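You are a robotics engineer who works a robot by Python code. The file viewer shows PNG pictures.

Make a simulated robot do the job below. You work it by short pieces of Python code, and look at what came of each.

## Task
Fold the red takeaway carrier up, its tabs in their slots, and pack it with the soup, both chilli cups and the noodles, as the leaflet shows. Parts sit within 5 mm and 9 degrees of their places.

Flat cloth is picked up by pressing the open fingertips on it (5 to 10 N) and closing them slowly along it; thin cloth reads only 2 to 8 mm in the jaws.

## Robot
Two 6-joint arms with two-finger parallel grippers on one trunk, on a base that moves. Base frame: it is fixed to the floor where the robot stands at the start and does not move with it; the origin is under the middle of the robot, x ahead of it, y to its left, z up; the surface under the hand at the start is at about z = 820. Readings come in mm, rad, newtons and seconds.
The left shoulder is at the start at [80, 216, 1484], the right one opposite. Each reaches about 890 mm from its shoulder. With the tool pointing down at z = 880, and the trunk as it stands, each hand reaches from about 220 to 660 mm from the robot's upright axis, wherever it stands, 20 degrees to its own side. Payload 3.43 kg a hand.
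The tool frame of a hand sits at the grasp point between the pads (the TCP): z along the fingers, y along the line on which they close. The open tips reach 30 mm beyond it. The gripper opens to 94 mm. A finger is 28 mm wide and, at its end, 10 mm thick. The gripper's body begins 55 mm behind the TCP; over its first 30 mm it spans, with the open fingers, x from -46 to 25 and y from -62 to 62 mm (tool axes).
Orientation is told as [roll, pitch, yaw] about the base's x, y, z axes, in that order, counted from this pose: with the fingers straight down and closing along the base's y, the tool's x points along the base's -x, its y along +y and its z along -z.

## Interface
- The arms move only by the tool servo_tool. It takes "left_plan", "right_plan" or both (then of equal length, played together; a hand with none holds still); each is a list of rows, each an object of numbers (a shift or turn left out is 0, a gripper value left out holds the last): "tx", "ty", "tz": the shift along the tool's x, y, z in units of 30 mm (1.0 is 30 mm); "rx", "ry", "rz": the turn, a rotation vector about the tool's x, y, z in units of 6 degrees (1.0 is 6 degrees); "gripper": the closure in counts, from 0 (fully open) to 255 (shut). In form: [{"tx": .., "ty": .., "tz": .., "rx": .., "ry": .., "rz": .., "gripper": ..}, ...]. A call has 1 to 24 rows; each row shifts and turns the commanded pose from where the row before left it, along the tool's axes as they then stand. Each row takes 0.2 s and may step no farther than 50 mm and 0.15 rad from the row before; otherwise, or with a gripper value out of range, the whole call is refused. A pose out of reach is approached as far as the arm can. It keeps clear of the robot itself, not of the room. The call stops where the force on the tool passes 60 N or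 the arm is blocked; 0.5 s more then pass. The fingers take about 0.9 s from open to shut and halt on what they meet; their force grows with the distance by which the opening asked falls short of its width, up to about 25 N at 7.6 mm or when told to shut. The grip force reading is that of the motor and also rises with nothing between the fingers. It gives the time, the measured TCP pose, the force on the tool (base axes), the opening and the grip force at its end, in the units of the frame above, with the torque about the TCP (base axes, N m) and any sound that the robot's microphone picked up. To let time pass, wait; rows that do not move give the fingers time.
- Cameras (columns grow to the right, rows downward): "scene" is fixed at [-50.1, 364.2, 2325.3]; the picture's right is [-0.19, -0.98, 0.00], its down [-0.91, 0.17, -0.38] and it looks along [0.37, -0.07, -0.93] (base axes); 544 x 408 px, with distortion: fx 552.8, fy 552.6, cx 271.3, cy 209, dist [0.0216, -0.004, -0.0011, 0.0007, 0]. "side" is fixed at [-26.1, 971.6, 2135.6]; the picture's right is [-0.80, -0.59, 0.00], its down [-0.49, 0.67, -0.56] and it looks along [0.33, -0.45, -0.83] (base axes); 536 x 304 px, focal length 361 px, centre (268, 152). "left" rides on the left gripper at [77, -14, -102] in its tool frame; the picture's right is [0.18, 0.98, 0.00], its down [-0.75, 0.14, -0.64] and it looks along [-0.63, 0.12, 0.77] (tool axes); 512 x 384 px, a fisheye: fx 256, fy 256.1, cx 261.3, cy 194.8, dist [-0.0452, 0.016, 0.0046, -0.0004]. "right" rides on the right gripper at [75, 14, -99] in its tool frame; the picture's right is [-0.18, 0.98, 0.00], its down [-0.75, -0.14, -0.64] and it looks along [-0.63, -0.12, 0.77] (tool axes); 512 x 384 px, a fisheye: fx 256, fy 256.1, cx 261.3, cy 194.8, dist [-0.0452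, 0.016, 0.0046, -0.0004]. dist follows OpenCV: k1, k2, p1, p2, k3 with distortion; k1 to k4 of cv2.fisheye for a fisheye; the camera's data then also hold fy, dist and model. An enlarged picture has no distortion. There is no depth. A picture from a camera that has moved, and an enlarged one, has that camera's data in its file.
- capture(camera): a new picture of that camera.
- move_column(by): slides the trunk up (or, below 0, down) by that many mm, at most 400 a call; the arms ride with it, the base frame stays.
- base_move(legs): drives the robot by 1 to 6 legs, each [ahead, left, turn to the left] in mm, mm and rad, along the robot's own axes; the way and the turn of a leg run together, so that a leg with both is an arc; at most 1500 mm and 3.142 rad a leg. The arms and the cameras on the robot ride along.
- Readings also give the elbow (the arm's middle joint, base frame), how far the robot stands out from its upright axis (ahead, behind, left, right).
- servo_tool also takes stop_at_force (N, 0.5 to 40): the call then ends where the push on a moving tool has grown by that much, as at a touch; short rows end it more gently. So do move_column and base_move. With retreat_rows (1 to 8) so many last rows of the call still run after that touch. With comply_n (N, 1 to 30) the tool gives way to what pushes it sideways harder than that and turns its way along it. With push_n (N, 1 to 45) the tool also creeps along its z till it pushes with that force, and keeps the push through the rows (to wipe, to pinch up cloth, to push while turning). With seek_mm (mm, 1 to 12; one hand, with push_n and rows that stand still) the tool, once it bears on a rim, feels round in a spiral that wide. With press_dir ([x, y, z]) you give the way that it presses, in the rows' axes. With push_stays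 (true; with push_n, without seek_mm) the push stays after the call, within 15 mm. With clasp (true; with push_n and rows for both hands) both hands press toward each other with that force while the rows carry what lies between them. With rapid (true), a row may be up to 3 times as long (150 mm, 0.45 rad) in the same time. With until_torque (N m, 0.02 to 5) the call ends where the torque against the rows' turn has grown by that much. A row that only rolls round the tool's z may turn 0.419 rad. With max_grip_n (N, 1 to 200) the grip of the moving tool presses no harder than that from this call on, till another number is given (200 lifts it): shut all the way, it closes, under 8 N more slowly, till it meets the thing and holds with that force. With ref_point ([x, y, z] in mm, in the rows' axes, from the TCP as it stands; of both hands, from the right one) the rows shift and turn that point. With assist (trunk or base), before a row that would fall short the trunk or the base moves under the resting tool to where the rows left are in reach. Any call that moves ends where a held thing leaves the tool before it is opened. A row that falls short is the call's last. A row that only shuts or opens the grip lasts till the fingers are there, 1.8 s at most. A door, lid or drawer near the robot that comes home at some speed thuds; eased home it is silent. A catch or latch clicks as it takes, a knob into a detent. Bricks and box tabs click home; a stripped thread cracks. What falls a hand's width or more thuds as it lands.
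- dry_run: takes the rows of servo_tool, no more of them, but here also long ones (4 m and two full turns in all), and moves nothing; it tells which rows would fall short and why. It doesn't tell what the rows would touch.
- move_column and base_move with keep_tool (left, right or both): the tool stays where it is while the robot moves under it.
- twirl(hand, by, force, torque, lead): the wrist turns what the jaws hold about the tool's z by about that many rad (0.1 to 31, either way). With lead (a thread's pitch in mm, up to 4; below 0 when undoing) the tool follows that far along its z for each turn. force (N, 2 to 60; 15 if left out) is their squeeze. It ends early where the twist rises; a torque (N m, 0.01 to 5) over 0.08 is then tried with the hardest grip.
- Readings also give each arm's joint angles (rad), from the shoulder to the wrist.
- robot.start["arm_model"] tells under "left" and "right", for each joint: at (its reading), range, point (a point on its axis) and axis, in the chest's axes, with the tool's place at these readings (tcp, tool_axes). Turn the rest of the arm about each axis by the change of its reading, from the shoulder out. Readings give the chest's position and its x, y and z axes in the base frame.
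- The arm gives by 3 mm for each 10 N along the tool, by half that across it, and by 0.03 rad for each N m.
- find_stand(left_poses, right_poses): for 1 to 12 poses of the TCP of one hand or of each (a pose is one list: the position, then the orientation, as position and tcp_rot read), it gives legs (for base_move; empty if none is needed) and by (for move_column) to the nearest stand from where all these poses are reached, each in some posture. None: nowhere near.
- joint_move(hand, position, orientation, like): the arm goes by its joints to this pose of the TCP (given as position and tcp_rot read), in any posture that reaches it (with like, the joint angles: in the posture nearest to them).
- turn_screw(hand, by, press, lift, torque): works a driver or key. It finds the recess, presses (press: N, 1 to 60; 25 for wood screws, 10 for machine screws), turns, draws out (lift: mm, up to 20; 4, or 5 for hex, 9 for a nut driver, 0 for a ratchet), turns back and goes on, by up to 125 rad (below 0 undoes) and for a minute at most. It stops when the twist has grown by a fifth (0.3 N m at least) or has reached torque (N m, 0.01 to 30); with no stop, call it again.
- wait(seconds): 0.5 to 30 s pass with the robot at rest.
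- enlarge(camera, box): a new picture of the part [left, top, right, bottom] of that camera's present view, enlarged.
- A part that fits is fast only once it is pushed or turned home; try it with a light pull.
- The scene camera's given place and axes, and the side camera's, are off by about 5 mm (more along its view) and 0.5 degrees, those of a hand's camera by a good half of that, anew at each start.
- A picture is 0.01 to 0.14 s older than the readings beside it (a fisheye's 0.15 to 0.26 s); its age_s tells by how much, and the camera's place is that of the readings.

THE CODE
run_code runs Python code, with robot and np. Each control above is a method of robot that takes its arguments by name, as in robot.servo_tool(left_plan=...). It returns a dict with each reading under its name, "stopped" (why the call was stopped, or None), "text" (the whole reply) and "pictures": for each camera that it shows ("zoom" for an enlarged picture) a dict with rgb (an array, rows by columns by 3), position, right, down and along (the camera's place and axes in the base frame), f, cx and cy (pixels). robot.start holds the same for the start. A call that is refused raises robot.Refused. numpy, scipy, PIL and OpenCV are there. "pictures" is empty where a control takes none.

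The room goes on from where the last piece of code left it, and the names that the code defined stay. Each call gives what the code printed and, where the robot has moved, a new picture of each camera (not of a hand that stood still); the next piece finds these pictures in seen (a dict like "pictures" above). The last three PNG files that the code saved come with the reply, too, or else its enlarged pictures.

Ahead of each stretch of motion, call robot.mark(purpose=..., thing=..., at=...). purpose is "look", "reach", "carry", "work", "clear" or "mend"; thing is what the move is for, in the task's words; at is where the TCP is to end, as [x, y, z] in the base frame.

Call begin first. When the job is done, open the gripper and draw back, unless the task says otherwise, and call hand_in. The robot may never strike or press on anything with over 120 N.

Request:
begin()

```text
The code runs in /workdir/runs/start0.
time: 0.0
left_position: [497.9, 316.6, 1031.7]
left_tcp_rot: [0.0, -0.001, 0.0]
left_ft_force: [-0.2, 0.0, -1.0]
left_wrist_torque: [-0.01, -0.01, 0.01]
left_finger_gap: 94.1
left_gripper_force: 0.0
left_joint angles: [0.239, 0.25, 0.0, 1.742, 0.0, -1.991, -0.239]
left_elbow: [200.3, 245.5, 1142.2]
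right_position: [612.1, -183.9, 1056.8]
right_tcp_rot: [0.0, 0.001, 0.001]
right_ft_force: [0.1, -0.3, 0.3]
right_wrist_torque: [0.0, -0.01, -0.01]
right_finger_gap: 94.1
right_gripper_force: 0.1
right_joint angles: [-0.059, 0.545, 0.0, 1.36, 0.0, -1.904, 0.059]
right_elbow: [299.7, -201.2, 1191.7]
trunk travel left (down, up): [-815.0, 25.0]
robot x, y, heading: [1.4, -0.4, -0.002]
stands out: [657.0, 332.0, 380.0, 304.0]
chest position: [0.4, 0.1, 1484.4]
chest axes: [[1.0, 0.0, -0.0003], [0.0, 1.0, 0.0], [0.0003, 0.0, 1.0]]
at 0 s; pictures: scene, right, left, side
```

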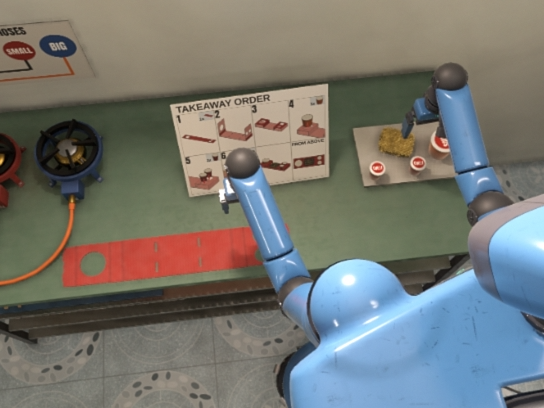

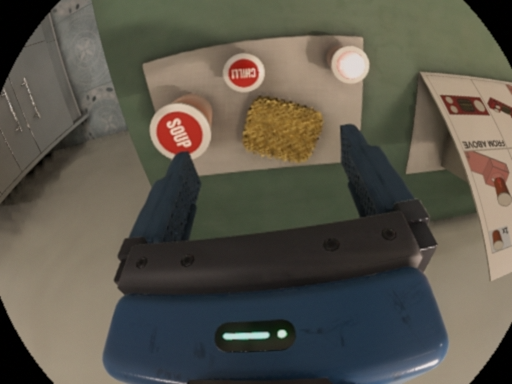

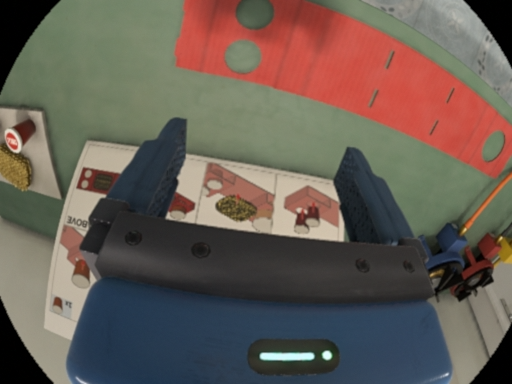

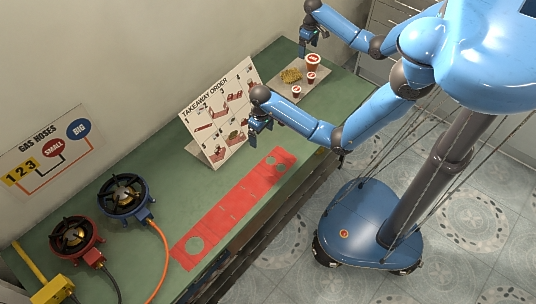

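```python
r=robot.enlarge(camera="scene", box=[165,80,335,200])
r=robot.enlarge(camera="scene", box=[165,85,255,155])
r=robot.enlarge(camera="scene", box=[245,80,335,150])
print(r['text'])
print(robot.start.keys())
```

```text
5.86 times; it has an f, cx and cy of its own
dict_keys(['stopped', 'text', 'time', 'left_position', 'left_tcp_rot', 'left_ft_force', 'left_wrist_torque', 'left_finger_gap', 'left_gripper_force', 'left_joint angles', 'left_elbow', 'right_position', 'right_tcp_rot', 'right_ft_force', 'right_wrist_torque', 'right_finger_gap', 'right_gripper_force', 'right_joint angles', 'right_elbow', 'trunk travel left (down, up)', 'robot x, y, heading', 'stands out', 'chest position', 'chest axes', 'pictures', 'arm_model'])
at 0 s; pictures: 002_zoom.png, 003_zoom.png, 004_zoom.png
```

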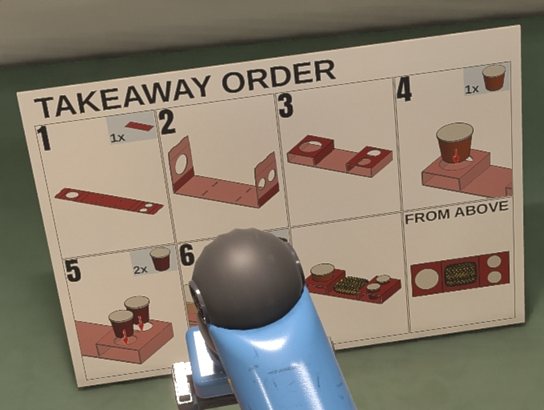

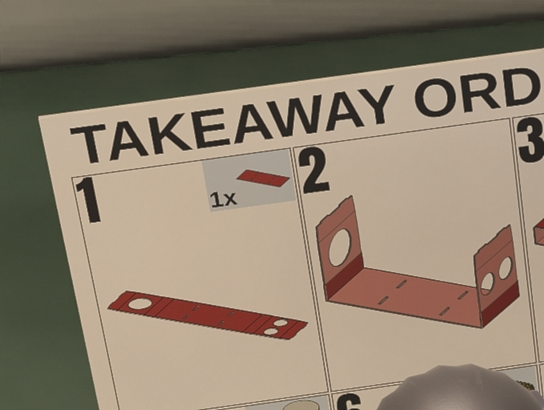

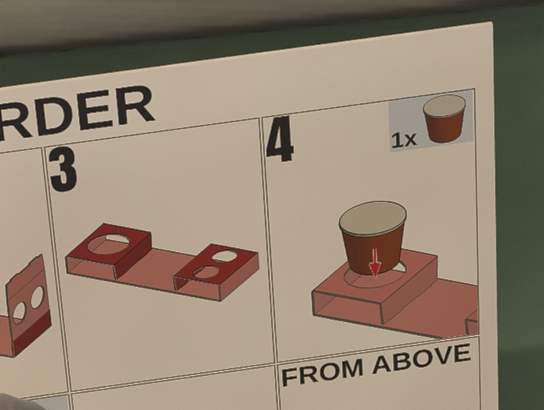

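```python
Z={}
Z['c1']=robot.enlarge(camera="scene", box=[55,225,165,305])['pictures']['zoom']
Z['c2']=robot.enlarge(camera="scene", box=[140,210,250,290])['pictures']['zoom']
Z['c3']=robot.enlarge(camera="scene", box=[200,205,310,285])['pictures']['zoom']
print({k:v for k,v in Z['c1'].items() if k!='rgb'})
print({k:v for k,v in robot.start['pictures']['left'].items() if k!='rgb'})
print(robot.start['arm_model'])
```

```text
{'position': array([ -50.1,  364.2, 2325.3]), 'right': array([-0.1871, -0.9823,  0.    ]), 'down': array([-0.9098,  0.1733, -0.3772]), 'along': array([ 0.3706, -0.0706, -0.9261]), 'f': 2745.6, 'cx': 1071.7, 'cy': -73.4, 'age_s': 0.081}
{'position': array([ 420.3,  303. , 1132.7]), 'right': array([-1.828e-01,  9.832e-01,  9.000e-04]), 'down': array([0.7538, 0.1396, 0.642 ]), 'along': array([ 0.6311,  0.1179, -0.7666]), 'f': 256.0, 'cx': 261.3, 'cy': 194.8, 'fy': 256.1, 'dist': array([-0.0452,  0.016 ,  0.0046, -0.0004]), 'model': 'fisheye', 'age_s': 0.177}
{'left': {'at': [0.23928, 0.24888, 0.0, 1.74254, 0.0, -1.99125, -0.23928], 'range': [[-1.8675, 1.8675], [-1.15192, 2.16421], [0.0, 0.0], [0.03491, 2.56563], [-2.86234, 2.86234], [-2.00713, 2.00713], [-3.00197, 3.00197]], 'point': [[79.6, 215.6, 102.1], [79.6, 215.6, 0.2], [105.7, 221.9, -105.1], [201.3, 245.3, -341.9], [306.1, 270.8, -334.2], [497.5, 317.6, -246.0], [497.6, 317.6, -316.0]], 'axis': [[-0.0003, 0.0, 1.0], [0.2371, -0.9715, 0.0], [0.0, 0.0, 0.0], [0.2371, -0.9715, 0.0], [-0.8867, -0.2164, -0.4085], [0.2371, -0.9715, 0.0], [-0.0003, -0.0001, 1.0]], 'slides': [False, False, False, False, False, False, False], 'tcp': [497.6, 317.6, -451.0], 'tool_axes': [[-1.0, -0.0001, -0.0003], [-0.0001, 1.0, 0.0001], [0.0003, 0.0001, -1.0]]}, 'right': {'at': [-0.05952, 0.54524, 0.0, 1.35979, 0.0, -1.90503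, 0.05952], 'range': [[-1.8675, 1.8675], [-1.15192, 2.16421], [0.0, 0.0], [0.03491, 2.56563], [-2.86234, 2.86234], [-2.00713, 2.00713], [-3.00197, 3.00197]], 'point': [[79.6, -215.7, 102.1], [79.6, -215.7, 0.2], [135.9, -212.3, -92.7], [298.9, -202.6, -290.4], [406.9, -196.2, -292.0], [610.5, -184.0, -221.1], [610.5, -184.0, -291.1]], 'axis': [[0.0003, 0.0, -1.0], [0.0595, -0.9982, 0.0], [0.0, 0.0, 0.0], [0.0595, -0.9982, 0.0], [0.9429, 0.0562, 0.3283], [0.0594, -0.9982, 0.0], [0.0003, 0.0, -1.0]], 'slides': [False, False, False, False, False, False, False], 'tcp': [610.5, -184.0, -426.1], 'tool_axes': [[-1.0, 0.0, -0.0003], [0.0, 1.0, 0.0], [0.0003, 0.0, -1.0]]}}
at 0 s; pictures: 005_zoom.png, 006_zoom.png, 007_zoom.png
```

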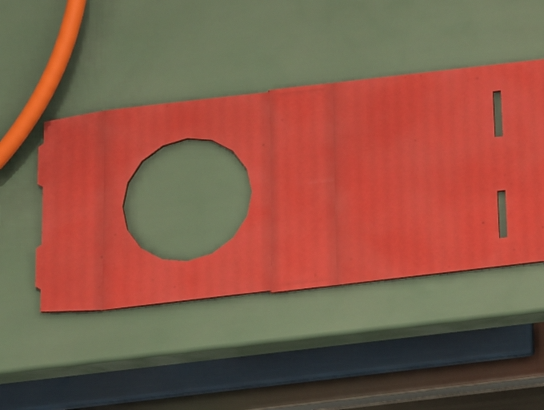

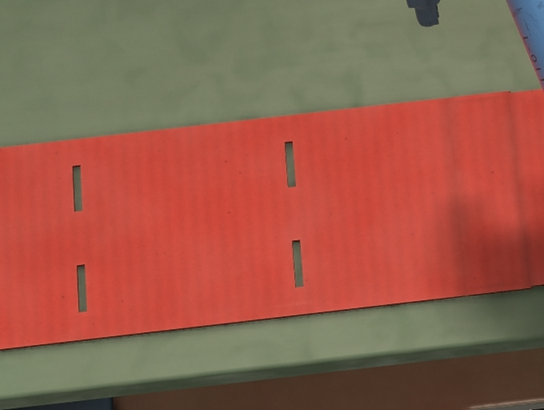

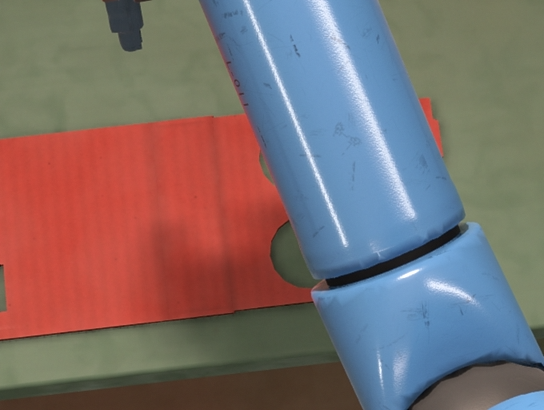

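```python
Z['s1']=robot.enlarge(camera="side", box=[155,205,255,280])['pictures']['zoom']
Z['s2']=robot.enlarge(camera="side", box=[220,135,320,210])['pictures']['zoom']
Z['l1']=robot.enlarge(camera="left", box=[160,0,340,130])['pictures']['zoom']
```

```text
at 0 s; pictures: 008_zoom.png, 009_zoom.png, 010_zoom.png
```

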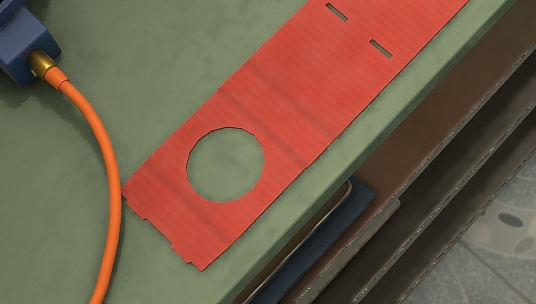

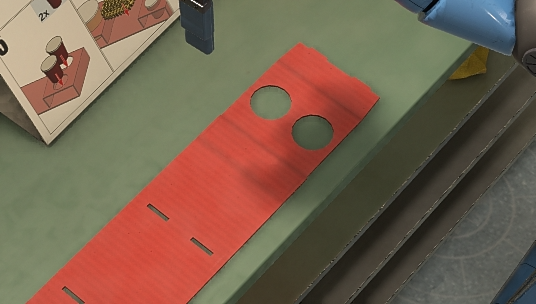

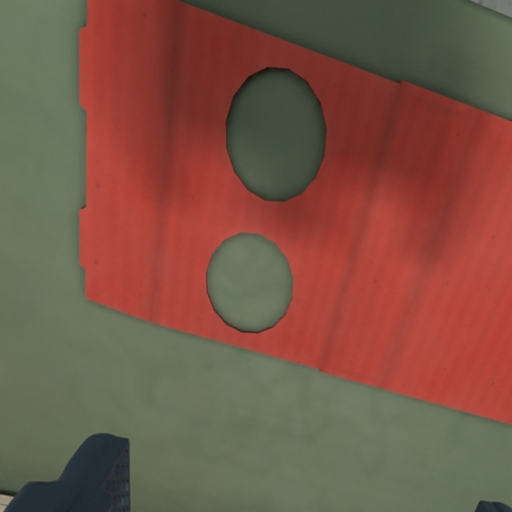

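```python
import cv2
from PIL import Image, ImageDraw
from scipy.spatial.transform import Rotation as Rot
def Rc(p): return np.array([p['right'],p['down'],p['along']])
def Kc(p): return np.array([[p['f'],0,p['cx']],[0,p.get('fy',p['f']),p['cy']],[0,0,1.]])
def proj(p,P):
    P=np.atleast_2d(np.array(P,float)); C=(P-p['position'])@Rc(p).T
    if p.get('model')=='fisheye':
        r=np.hypot(C[:,0],C[:,1]); th=np.arctan2(r,C[:,2]); k=p['dist']
        td=th*(1+k[0]*th**2+k[1]*th**4+k[2]*th**6+k[3]*th**8)
        s=td/np.maximum(r,1e-9)
        return np.c_[p['f']*C[:,0]*s+p['cx'],p['fy']*C[:,1]*s+p['cy']]
    x=C[:,0]/C[:,2]; y=C[:,1]/C[:,2]
    if 'dist' in p and p['dist'] is not None:
        k1,k2,p1,p2,k3=p['dist']; r2=x*x+y*y; rad=1+k1*r2+k2*r2**2+k3*r2**3
        x,y=x*rad+2*p1*x*y+p2*(r2+2*x*x), y*rad+p1*(r2+2*y*y)+2*p2*x*y
    return np.c_[p['f']*x+p['cx'],p.get('fy',p['f'])*y+p['cy']]
def ray(p,uv):
    uv=np.atleast_2d(np.array(uv,float))
    if p.get('model')=='fisheye':
        x=(uv[:,0]-p['cx'])/p['f']; y=(uv[:,1]-p['cy'])/p['fy']; td=np.hypot(x,y); th=td.copy(); k=p['dist']
        for i in range(30): th=td/(1+k[0]*th**2+k[1]*th**4+k[2]*th**6+k[3]*th**8)
        s=np.sin(th)/np.maximum(td,1e-9); d=np.c_[x*s,y*s,np.cos(th)]
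    elif 'dist' in p and p['dist'] is not None:
        n=cv2.undistortPoints(uv.reshape(-1,1,2),Kc(p),np.array(p['dist'])).reshape(-1,2); d=np.c_[n,np.ones(len(n))]
    else:
        d=np.c_[(uv[:,0]-p['cx'])/p['f'],(uv[:,1]-p['cy'])/p.get('fy',p['f']),np.ones(len(uv))]
    d=d@Rc(p); return d/np.linalg.norm(d,axis=1,keepdims=True)
def back(p,uv,z=820):
    d=ray(p,uv); t=(z-p['position'][2])/d[:,2]; return p['position']+d*t[:,None]
def tri(*obs):
    A=np.zeros((3,3)); b=np.zeros(3)
    for p,uv in obs:
        d=ray(p,uv)[0]; M=np.eye(3)-np.outer(d,d); A+=M; b+=M@p['position']
    X=np.linalg.solve(A,b)
    res=[np.linalg.norm(np.cross(X-p['position'],ray(p,uv)[0])) for p,uv in obs]
    return X.round(1),np.round(res,1)
def ortho(p,xr,yr,z=820,s=2,grid=20):
    xs=np.arange(xr[1],xr[0],-1/s); ys=np.arange(yr[1],yr[0],-1/s)
    Y,X=np.meshgrid(ys,xs); uv=proj(p,np.c_[X.ravel(),Y.ravel(),np.full(X.size,z)]).astype(np.float32)
    im=cv2.remap(np.ascontiguousarray(p['rgb']),uv[:,0].reshape(X.shape),uv[:,1].reshape(X.shape),cv2.INTER_CUBIC)
    I=Image.fromarray(im); d=ImageDraw.Draw(I)
    if grid:
        for x in range(int(np.ceil(xr[0]/grid))*grid,int(xr[1]),grid):
            d.line([(0,(xr[1]-x)*s),(8,(xr[1]-x)*s)],fill=(255,255,0)); d.text((10,(xr[1]-x)*s-5),str(x),fill=(255,255,0))
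            for y in range(int(np.ceil(yr[0]/grid))*grid,int(yr[1]),grid):
                d.point([((yr[1]-y)*s,(xr[1]-x)*s)],fill=(255,255,255))
        for y in range(int(np.ceil(yr[0]/grid))*grid,int(yr[1]),grid):
            d.line([((yr[1]-y)*s,0),((yr[1]-y)*s,8)],fill=(255,255,0)); d.text(((yr[1]-y)*s-8,10),str(y),fill=(255,255,0))
    return I
np.set_printoptions(suppress=True,precision=3,linewidth=160)
print('tri corner near-left',tri((Z['c1'],(41,311)),(Z['s1'],(202,271))))
print('tri corner far-left',tri((Z['c1'],(45,121)),(Z['s1'],(122,189))))
print('slot1',tri((Z['c1'],(497.5,113.5)),(Z['s1'],(337,12.5))),tri((Z['c1'],(502,214)),(Z['s1'],(381,48.5))))
print('slot2',tri((Z['c2'],(290,164)),(Z['s2'],(158,213))),tri((Z['c2'],(297.5,263.5)),(Z['s2'],(202,246))))
print('corner far right',tri((Z['c3'],(430,98)),(Z['s2'],(299,43)),(Z['l1'],(86,297))))
print('corner far right',tri((Z['c3'],(430,98)),(Z['s2'],(299,43))))
ortho(Z['c1'],(300,520),(500,820),s=3).save('a.png')
ortho(Z['c2'],(260,480),(280,600),s=3).save('b.png')
ortho(Z['l1'],(240,460),(140,460),s=3).save('c.png')
```

```text
tri corner near-left (array([414.4, 846. , 860.4]), array([4.4, 4.4]))
tri corner far-left (array([520.1, 836.4, 866.1]), array([5.5, 5.5]))
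slot1 (array([482. , 590.2, 854.7]), array([4.9, 4.9])) (array([423.5, 594.2, 855.7]), array([4.3, 4.3]))
slot2 (array([474.6, 470.6, 851.9]), array([5.1, 5.1])) (array([415.6, 474.5, 854.1]), array([4.5, 4.5]))
corner far right (array([485.2, 215.3, 844.9]), array([4.7, 5.5, 0.9]))
corner far right (array([484.3, 215.8, 846. ]), array([5.1, 5.1]))
at 0 s; pictures: a.png, b.png, c.png
```

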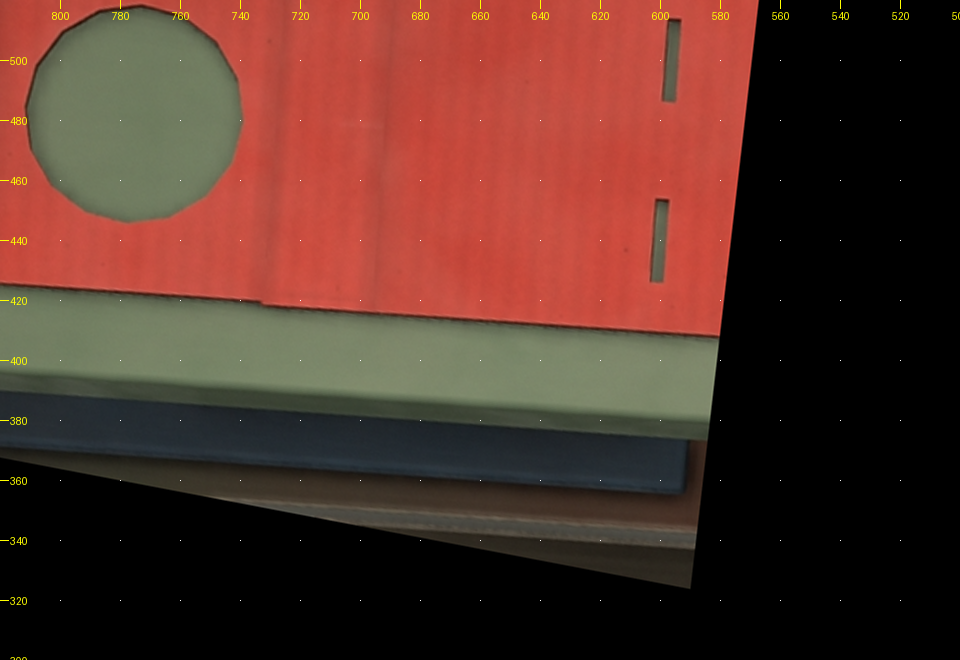

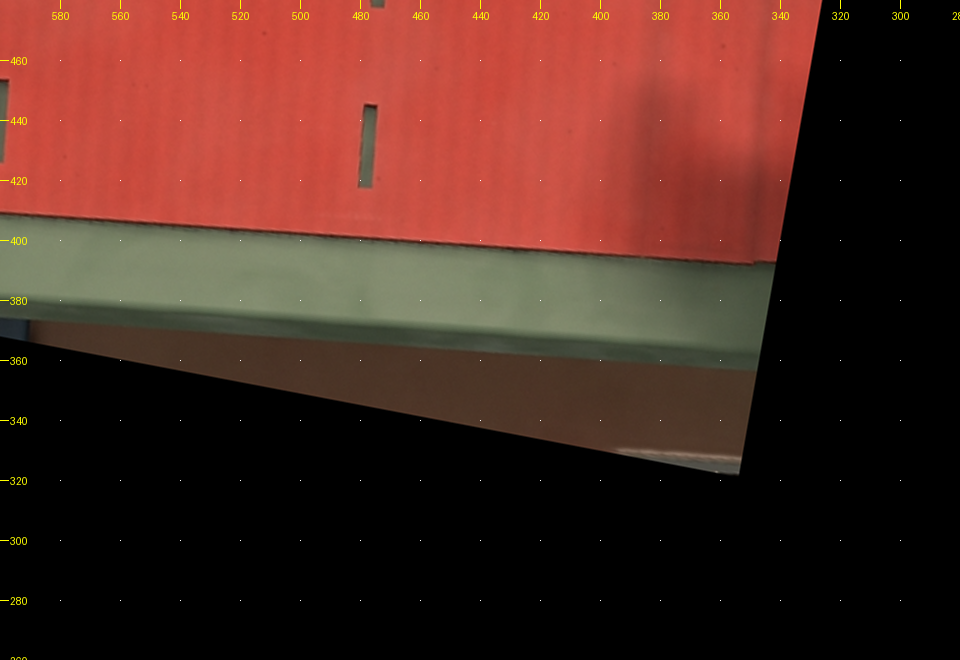

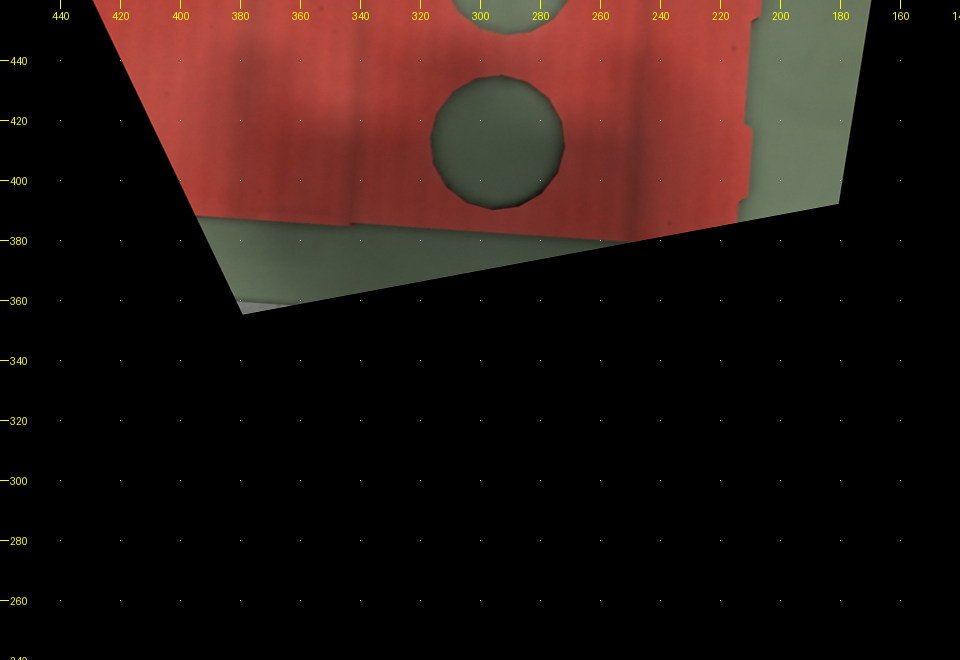

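```python
Z['l2']=robot.enlarge(camera="left", box=[340,20,480,150])['pictures']['zoom']
Z['l3']=robot.enlarge(camera="left", box=[420,80,512,190])['pictures']['zoom']
Z['l4']=robot.enlarge(camera="left", box=[185,150,345,250])['pictures']['zoom']
```

```text
at 0 s; pictures: 011_zoom.png, 012_zoom.png, 013_zoom.png
```

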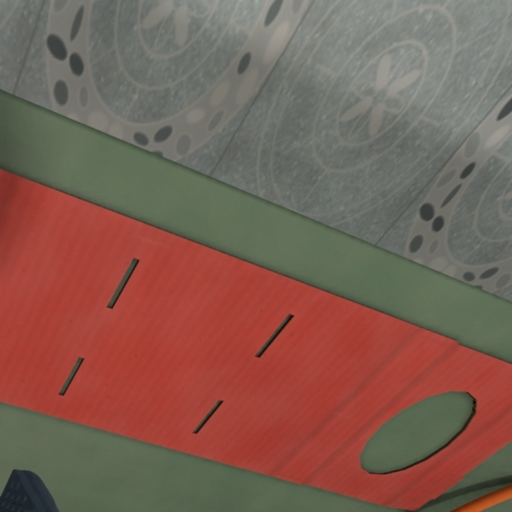

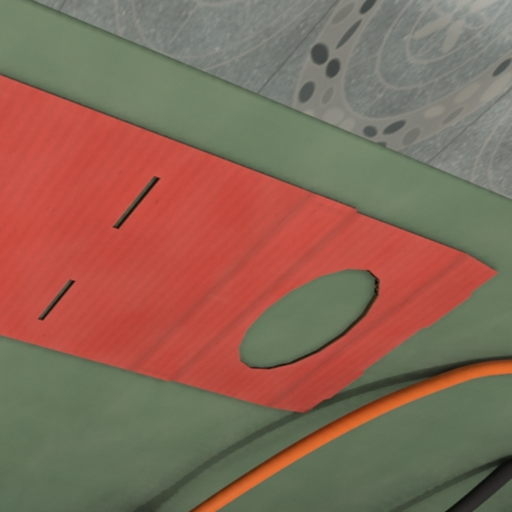

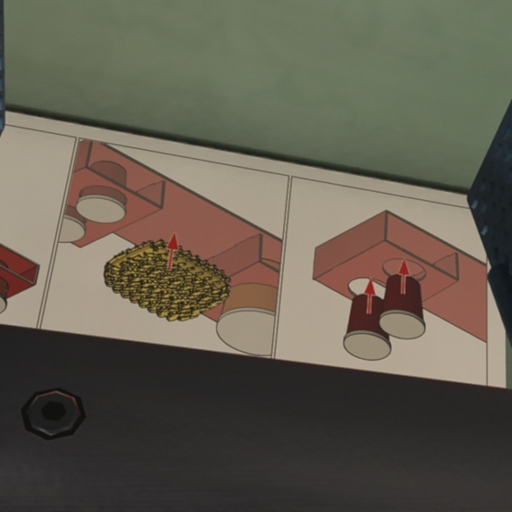

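```python
Z['cf']=robot.enlarge(camera="scene", box=[350,110,470,200])['pictures']['zoom']
Z['rf']=robot.enlarge(camera="right", box=[135,20,385,190])['pictures']['zoom']
Z['cl']=robot.enlarge(camera="scene", box=[250,130,340,195])['pictures']['zoom']
```

```text
at 0 s; pictures: 014_zoom.png, 015_zoom.png, 016_zoom.png
```

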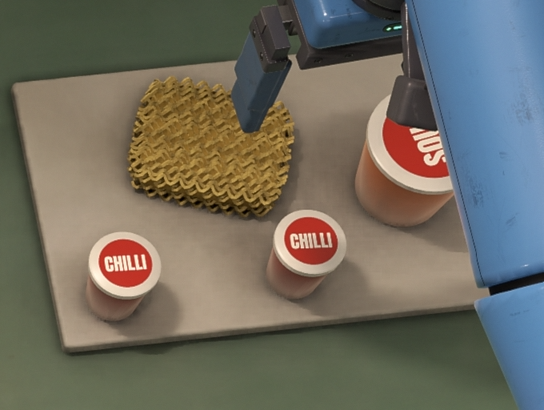

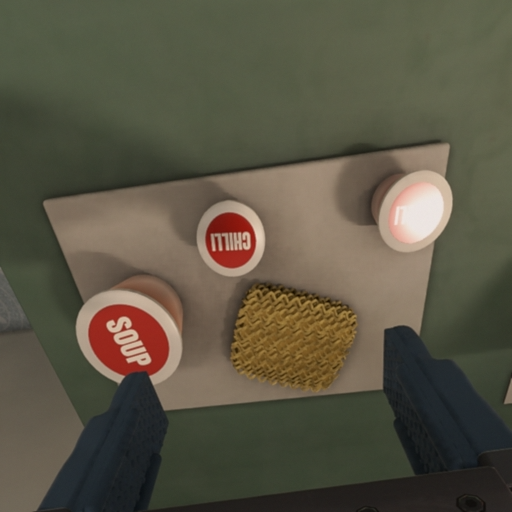

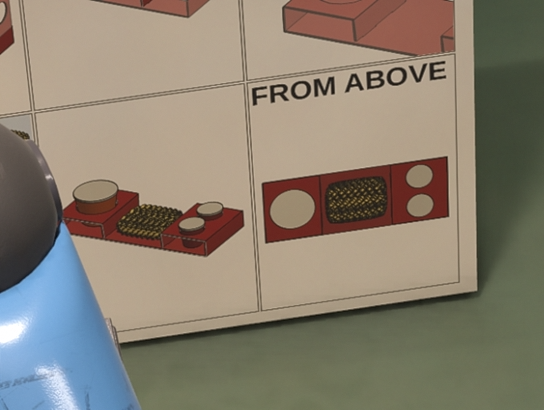

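```python
def stack(ims,horizontal=False):
    if horizontal:
        W=sum(i.width for i in ims); H=max(i.height for i in ims); o=Image.new('RGB',(W,H)); x=0
        for i in ims: o.paste(i,(x,0)); x+=i.width
    else:
        W=max(i.width for i in ims); H=sum(i.height for i in ims); o=Image.new('RGB',(W,H)); y=0
        for i in ims: o.paste(i,(0,y)); y+=i.height
    return o
stack([ortho(Z[k],(390,570),(560,900),z=822,s=3) for k in ['c1','l3']]).save('a.png')
stack([ortho(Z[k],(360,540),(320,660),z=822,s=3) for k in ['c2','l2']]).save('b.png')
stack([ortho(Z[k],(350,530),(180,520),z=822,s=3) for k in ['s2','l1']]).save('c.png')
```

```text
at 0 s; pictures: a.png, b.png, c.png
```

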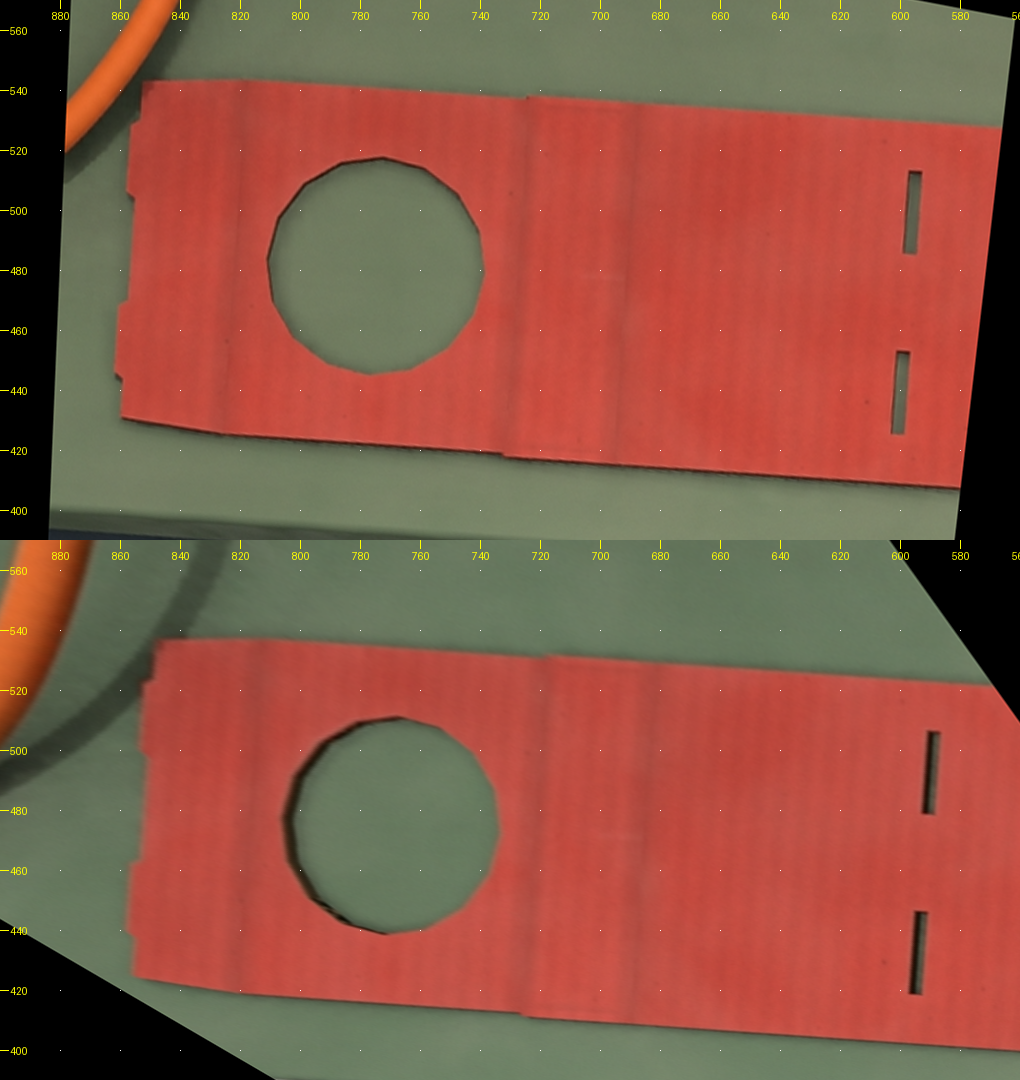

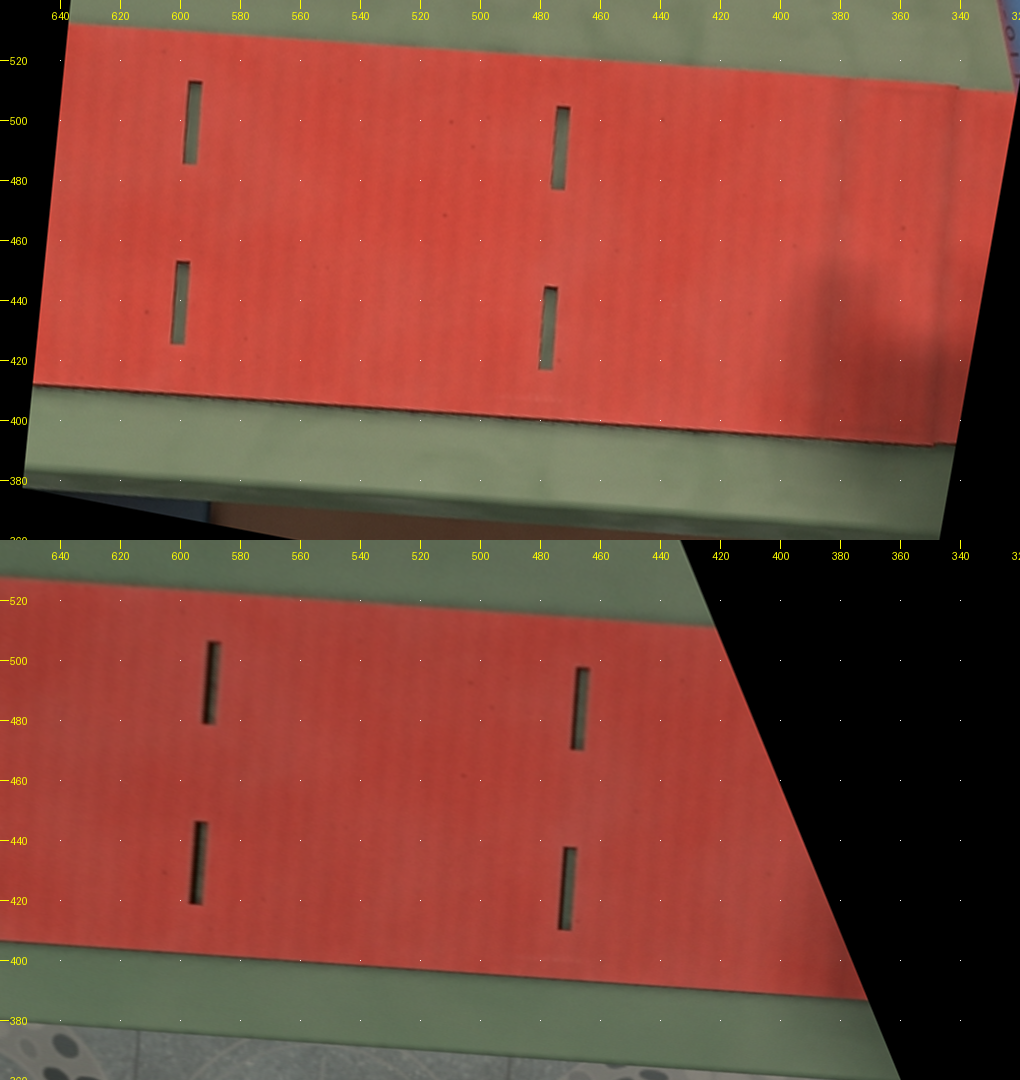

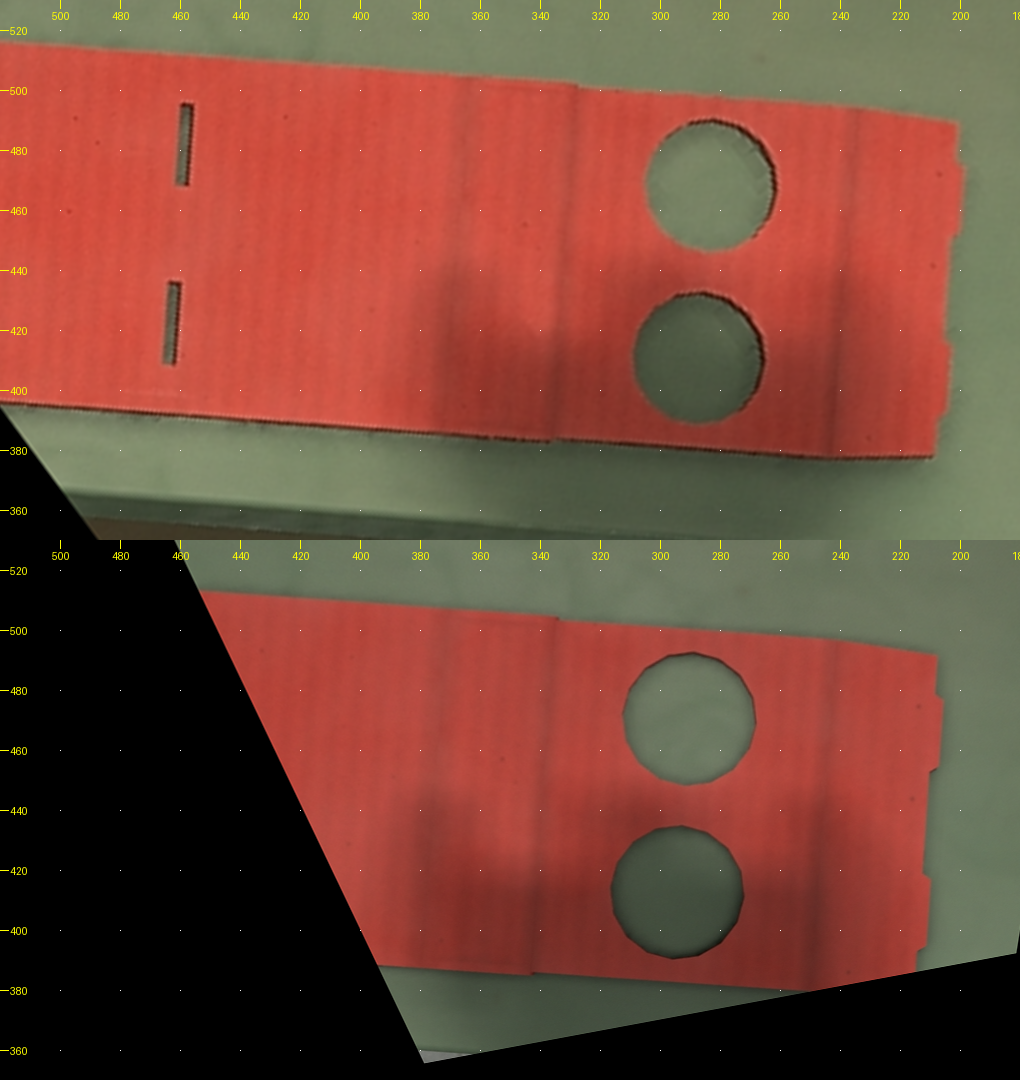

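```python
S0=robot.start['pictures']
Z['s3']=robot.enlarge(camera="side", box=[165,30,345,180])['pictures']['zoom']
Z['sf']=robot.enlarge(camera="side", box=[260,40,350,110])['pictures']['zoom']
Z['lf']=robot.enlarge(camera="left", box=[0,95,100,215])['pictures']['zoom']
stack([Image.fromarray(Z[k]['rgb']) for k in ['s3','sf']]).save('a.png')
Image.fromarray(Z['lf']['rgb']).save('b.png')
stack([ortho(S0[k],(-900,700),(-600,1400),z=0,s=0.35,grid=200) for k in ['side','scene']],True).save('c.png')
```

```text
at 0 s; pictures: a.png, b.png, c.png
```

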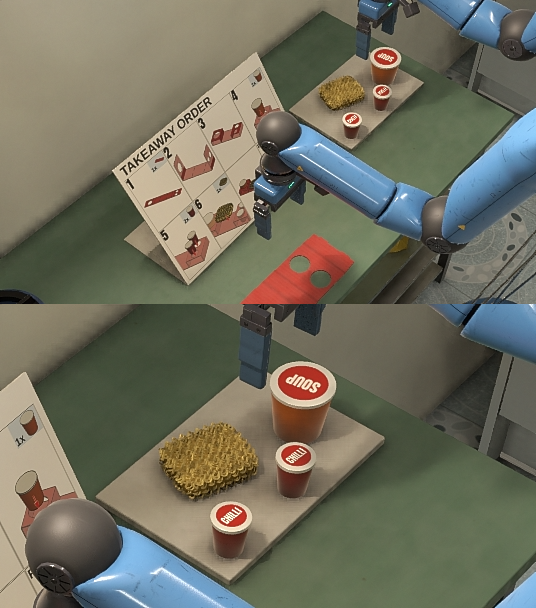

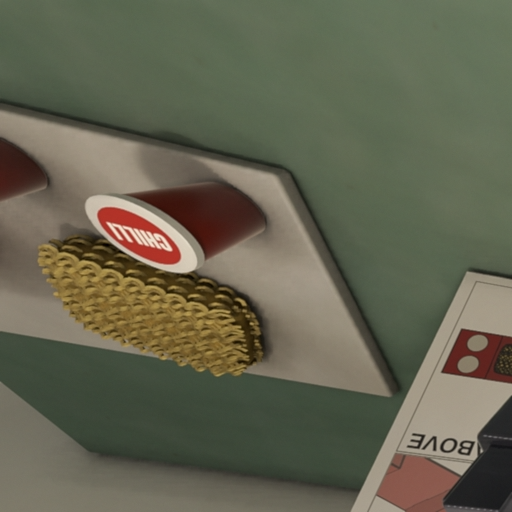

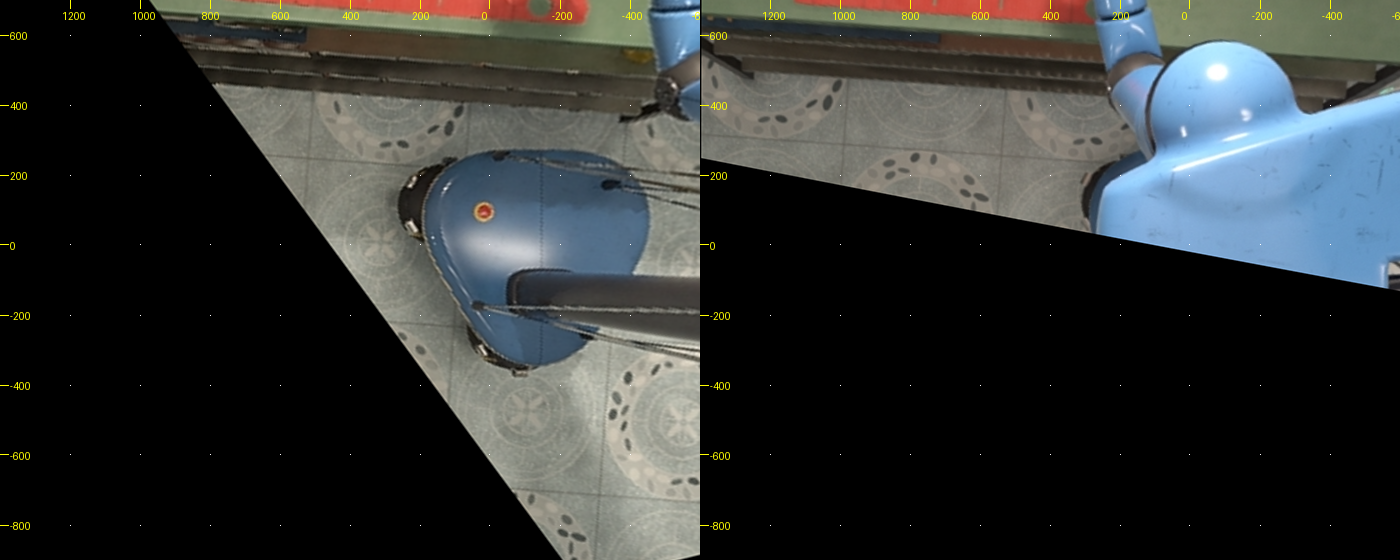

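```python
from scipy.optimize import least_squares
def o2px(k,px,py,x1,y1,s=3,z=822):  # ortho pixel -> source pixel
    return tuple(proj(Z[k],[x1-py/s,y1-px/s,z])[0])
camof=lambda k:{'c':'scene','s':'side','l':'left','r':'right'}[k[0]]
Z['c0']=S0['scene'];Z['s0']=S0['side'];Z['l0']=S0['left'];Z['r0']=S0['right']
OB={
'slotLF':[('c1',o2px('c1',912.5,212.5,570,900)),('l3',o2px('l3',931,772.5-540,570,900)),('s1',(337,12.5))],
'slotLN':[('c1',o2px('c1',900.5,392.5,570,900)),('l3',o2px('l3',918.5,952.5-540,570,900)),('s1',(381,48.5))],
'slotRF':[('c2',o2px('c2',560.5,147.5,540,660)),('l2',o2px('l2',580,708.5-540,540,660)),('s2',o2px('s2',185,144.5,530,520))],
'slotRN':[('c2',o2px('c2',548,328,540,660)),('l2',o2px('l2',567.5,888.5-540,540,660)),('s2',o2px('s2',172,323.5,530,520))],
'cLN':[('c1',o2px('c1',121,417,570,900)),('l3',o2px('l3',131,976-540,570,900)),('s1',(202,271))],
'cLF':[('c1',o2px('c1',143,81,570,900)),('l3',o2px('l3',155,641-540,570,900)),('s1',(122,189))],
'cRF':[('c3',(430,98)),('s2',o2px('s2',960,123,530,520)),('l1',o2px('l1',938,656-540,530,520))],
'hRN':[('s2',o2px('s2',699,357.5,530,520)),('l1',o2px('l1',677.5,892-540,530,520))],
'hRF':[('s2',o2px('s2',711,185.5,530,520)),('l1',o2px('l1',689.5,718.5-540,530,520))],
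'hL':[('c1',o2px('c1',375.5,265.5,570,900)),('l3',o2px('l3',390.5,825.5-540,570,900)),('s1',(225.5,165))],
'trayNL':[('cf',(65,348)),('rf',(449,143)),('sf',(230,580-304)),('lf',(287,170))],
'trayFL':[('cf',(14,84)),('sf',(96,495-304)),('lf',(393,395))],
'trayNR':[('rf',(44,201)),('sf',(384,437-304))],
'chA':[('cf',(124.5,265)),('rf',(416,211)),('sf',(231,516.5-304)),('lf',(142,234))],
'chB':[('cf',(310,241)),('rf',(231,239)),('sf',(295.5,456-304))],
'soup':[('rf',(127,339)),('sf',(303.5,384-304))],
'leafBR':[('cl',(477,291)),('lf',(468,271)),('r0',(420,72))],
'leafTR':[('c0',(328,84.5)),('s3',(257,52)),('r0',(492,281))],
'leafTL':[('c0',(170,105)),('s3',(113,171))],
'leafBL':[('c0',(189.5,197)),('s3',(188,285))],
}
cams=['scene','side','left','right']; names=list(OB)
CAL={c:np.zeros(6) for c in cams}
def fix(p,c,v=None):
    v=CAL[c] if v is None else v
    R=Rc(p); q=dict(p); q['position']=np.array(p['position'])+v[:3]@R
    R2=Rot.from_rotvec(v[3:]).as_matrix()@R; q['right'],q['down'],q['along']=R2; return q
X0=np.array([tri(*[(Z[k],uv) for k,uv in OB[n]])[0] for n in names])
flat=['slotLF','slotLN','slotRF','slotRN']
def resf(x):
    r=[]; V={c:x[6*i:6*i+6] for i,c in enumerate(cams)}; X=x[25:].reshape(-1,3); z0=x[24]
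    for c in cams:
        s=1 if c in('scene','side') else .55
        r+=list(V[c][:3]/(s*np.array([3.5,3.5,6])))+list(V[c][3:]/(s*0.006))
    r.append((z0-822)/3)
    for n,P in zip(names,X):
        for k,uv in OB[n]:
            sg=0.7 if k[1]=='0' else (1.0 if n[:4]=='slot' or n[0]=='h' else 2)
            r+=list((proj(fix(Z[k],camof(k),V[camof(k)]),P)[0]-uv)/sg)
        if n in flat: r.append((P[2]-z0)/0.1)
        if n[0]=='h': r.append((P[2]-z0)/1)
    return np.array(r)
sol=least_squares(resf,np.r_[np.zeros(24),822,X0.ravel()],x_scale='jac')
for i,c in enumerate(cams): CAL[c]=sol.x[6*i:6*i+6]; print(c,CAL[c][:3],np.degrees(CAL[c][3:]))
print(sol.x[24],sol.cost)
PT=dict(zip(names,sol.x[25:].reshape(-1,3)))
for n in names: print(n,PT[n].round(1))
```

```text
scene [0.429 0.588 4.257] [ 0.071 -0.215  0.051]
side [-0.644 -0.824 -2.714] [0.14  0.34  0.036]
left [0.419 1.501 3.743] [0.084 0.003 0.162]
right [-1.077 -1.172 -4.382] [-0.103  0.028  0.039]
821.3281122334391 10.101040921008856
slotLF [495.4 588.9 821.3]
slotLN [435.8 592.8 821.3]
slotRF [487.2 466.6 821.3]
slotRN [427.4 470.8 821.3]
cLN [427.3 851.1 822.4]
cLF [537.7 842.4 823.7]
cRF [495.9 207.5 818.7]
hRN [416.7 294.8 821.2]
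hRF [474.3 291.  821.2]
hL [477.4 767.1 821.6]
trayNL [567.1 -41.5 818.8]
trayFL [764.4 -56.  824. ]
trayNR [ 547.4 -339.5  820.9]
chA [593.2 -79.  878. ]
chB [ 588.  -199.9  876.2]
soup [ 637.3 -291.   890.2]
leafBR [619.4  53.7 818.8]
leafTR [ 767.2   49.3 1079.8]
leafTL [ 778.6  469.3 1085.2]
leafBL [629.8 473.7 822.5]
at 0 s; pictures: none, as the robot has not moved
```

```python
C0=np.mean([PT[n] for n in flat],0)
v=(PT['slotLF']+PT['slotLN']-PT['slotRF']-PT['slotRN']); v[2]=0; v/=np.linalg.norm(v)
HD=np.arctan2(-v[0],v[1]); print(C0,HD)
def frame(c,h):
    T=np.eye(4); T[:3,:3]=Rot.from_euler('z',h).as_matrix(); T[:3,3]=c; return T
F0=frame(C0,HD)
def W(F,p): return np.array(p,float)@F[:3,:3].T+F[:3,3]
def L(F,p): return (np.array(p,float)-F[:3,3])@F[:3,:3]
def inF(p,F):
    q=dict(p); q['position']=L(F,p['position'])
    for k in('right','down','along'): q[k]=np.array(p[k])@F[:3,:3]
    return q
ZF={k:inF(fix(Z[k],camof(k)),F0) for k in Z}
def enh(I,g=3):
    a=np.array(I).astype(float); m=cv2.GaussianBlur(a,(0,0),25); return Image.fromarray(np.clip(m+(a-m)*g,0,255).astype(np.uint8))
ortho(ZF['c1'],(-110,70),(50,340),z=0,s=4,grid=10).save('a.png')
stack([ortho(ZF['l1'],(-70,70),(-340,-50),z=0,s=4,grid=10),ortho(ZF['s2'],(-110,30),(-340,-50),z=0,s=4,grid=10)]).save('b.png')
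def prof(p,xr,yr,z=0,st=.25):
    xs=np.arange(xr[0],xr[1],.5); ys=np.arange(yr[0],yr[1],st); Y,X=np.meshgrid(ys,xs)
    uv=proj(p,np.c_[X.ravel(),Y.ravel(),np.full(X.size,z)]).astype(np.float32)
    im=cv2.remap(p['rgb'].astype(np.float32),uv[:,0].reshape(X.shape),uv[:,1].reshape(X.shape),cv2.INTER_LINEAR)
    return ys,im.mean(0)
from scipy.ndimage import gaussian_filter1d as g1
for k,sg in(('c1',1),('s1',1),('l3',1),('l1',-1),('s2',-1),('c3',-1)):
    out=[]
    for c in(154,192,286):
        ys,a=prof(ZF[k],(-55,55),(sg*c-6,sg*c+6)); out.append(ys[np.argmin(g1(a[:,0],3))])
    for xr in((-8,8),(22,38),(-38,-22)):
        ys,a=prof(ZF[k],xr,(sg*321-8,sg*321+8)); d=np.abs(np.gradient(g1(a[:,0]-a[:,1],2))); out.append(ys[np.argmax(d)])
    print(k,out)
```

```text
[461.46  529.777 821.328] -0.0674602814215784
c1 [np.float64(154.5), np.float64(190.25), np.float64(284.5), np.float64(319.0), np.float64(322.0), np.float64(322.0)]
s1 [np.float64(154.25), np.float64(190.0), np.float64(284.25), np.float64(318.75), np.float64(321.75), np.float64(321.75)]
l3 [np.float64(154.75), np.float64(190.75), np.float64(285.25), np.float64(320.25), np.float64(323.25), np.float64(323.25)]
l1 [np.float64(-154.5), np.float64(-190.5), np.float64(-283.5), np.float64(-318.0), np.float64(-321.0), np.float64(-321.0)]
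s2 [np.float64(-154.0), np.float64(-190.0), np.float64(-282.75), np.float64(-317.5), np.float64(-320.5), np.float64(-320.25)]
c3 [np.float64(-154.75), np.float64(-190.75), np.float64(-280.25), np.float64(-326.5), np.float64(-321.75), np.float64(-328.25)]
at 0 s; pictures: a.png, b.png
```

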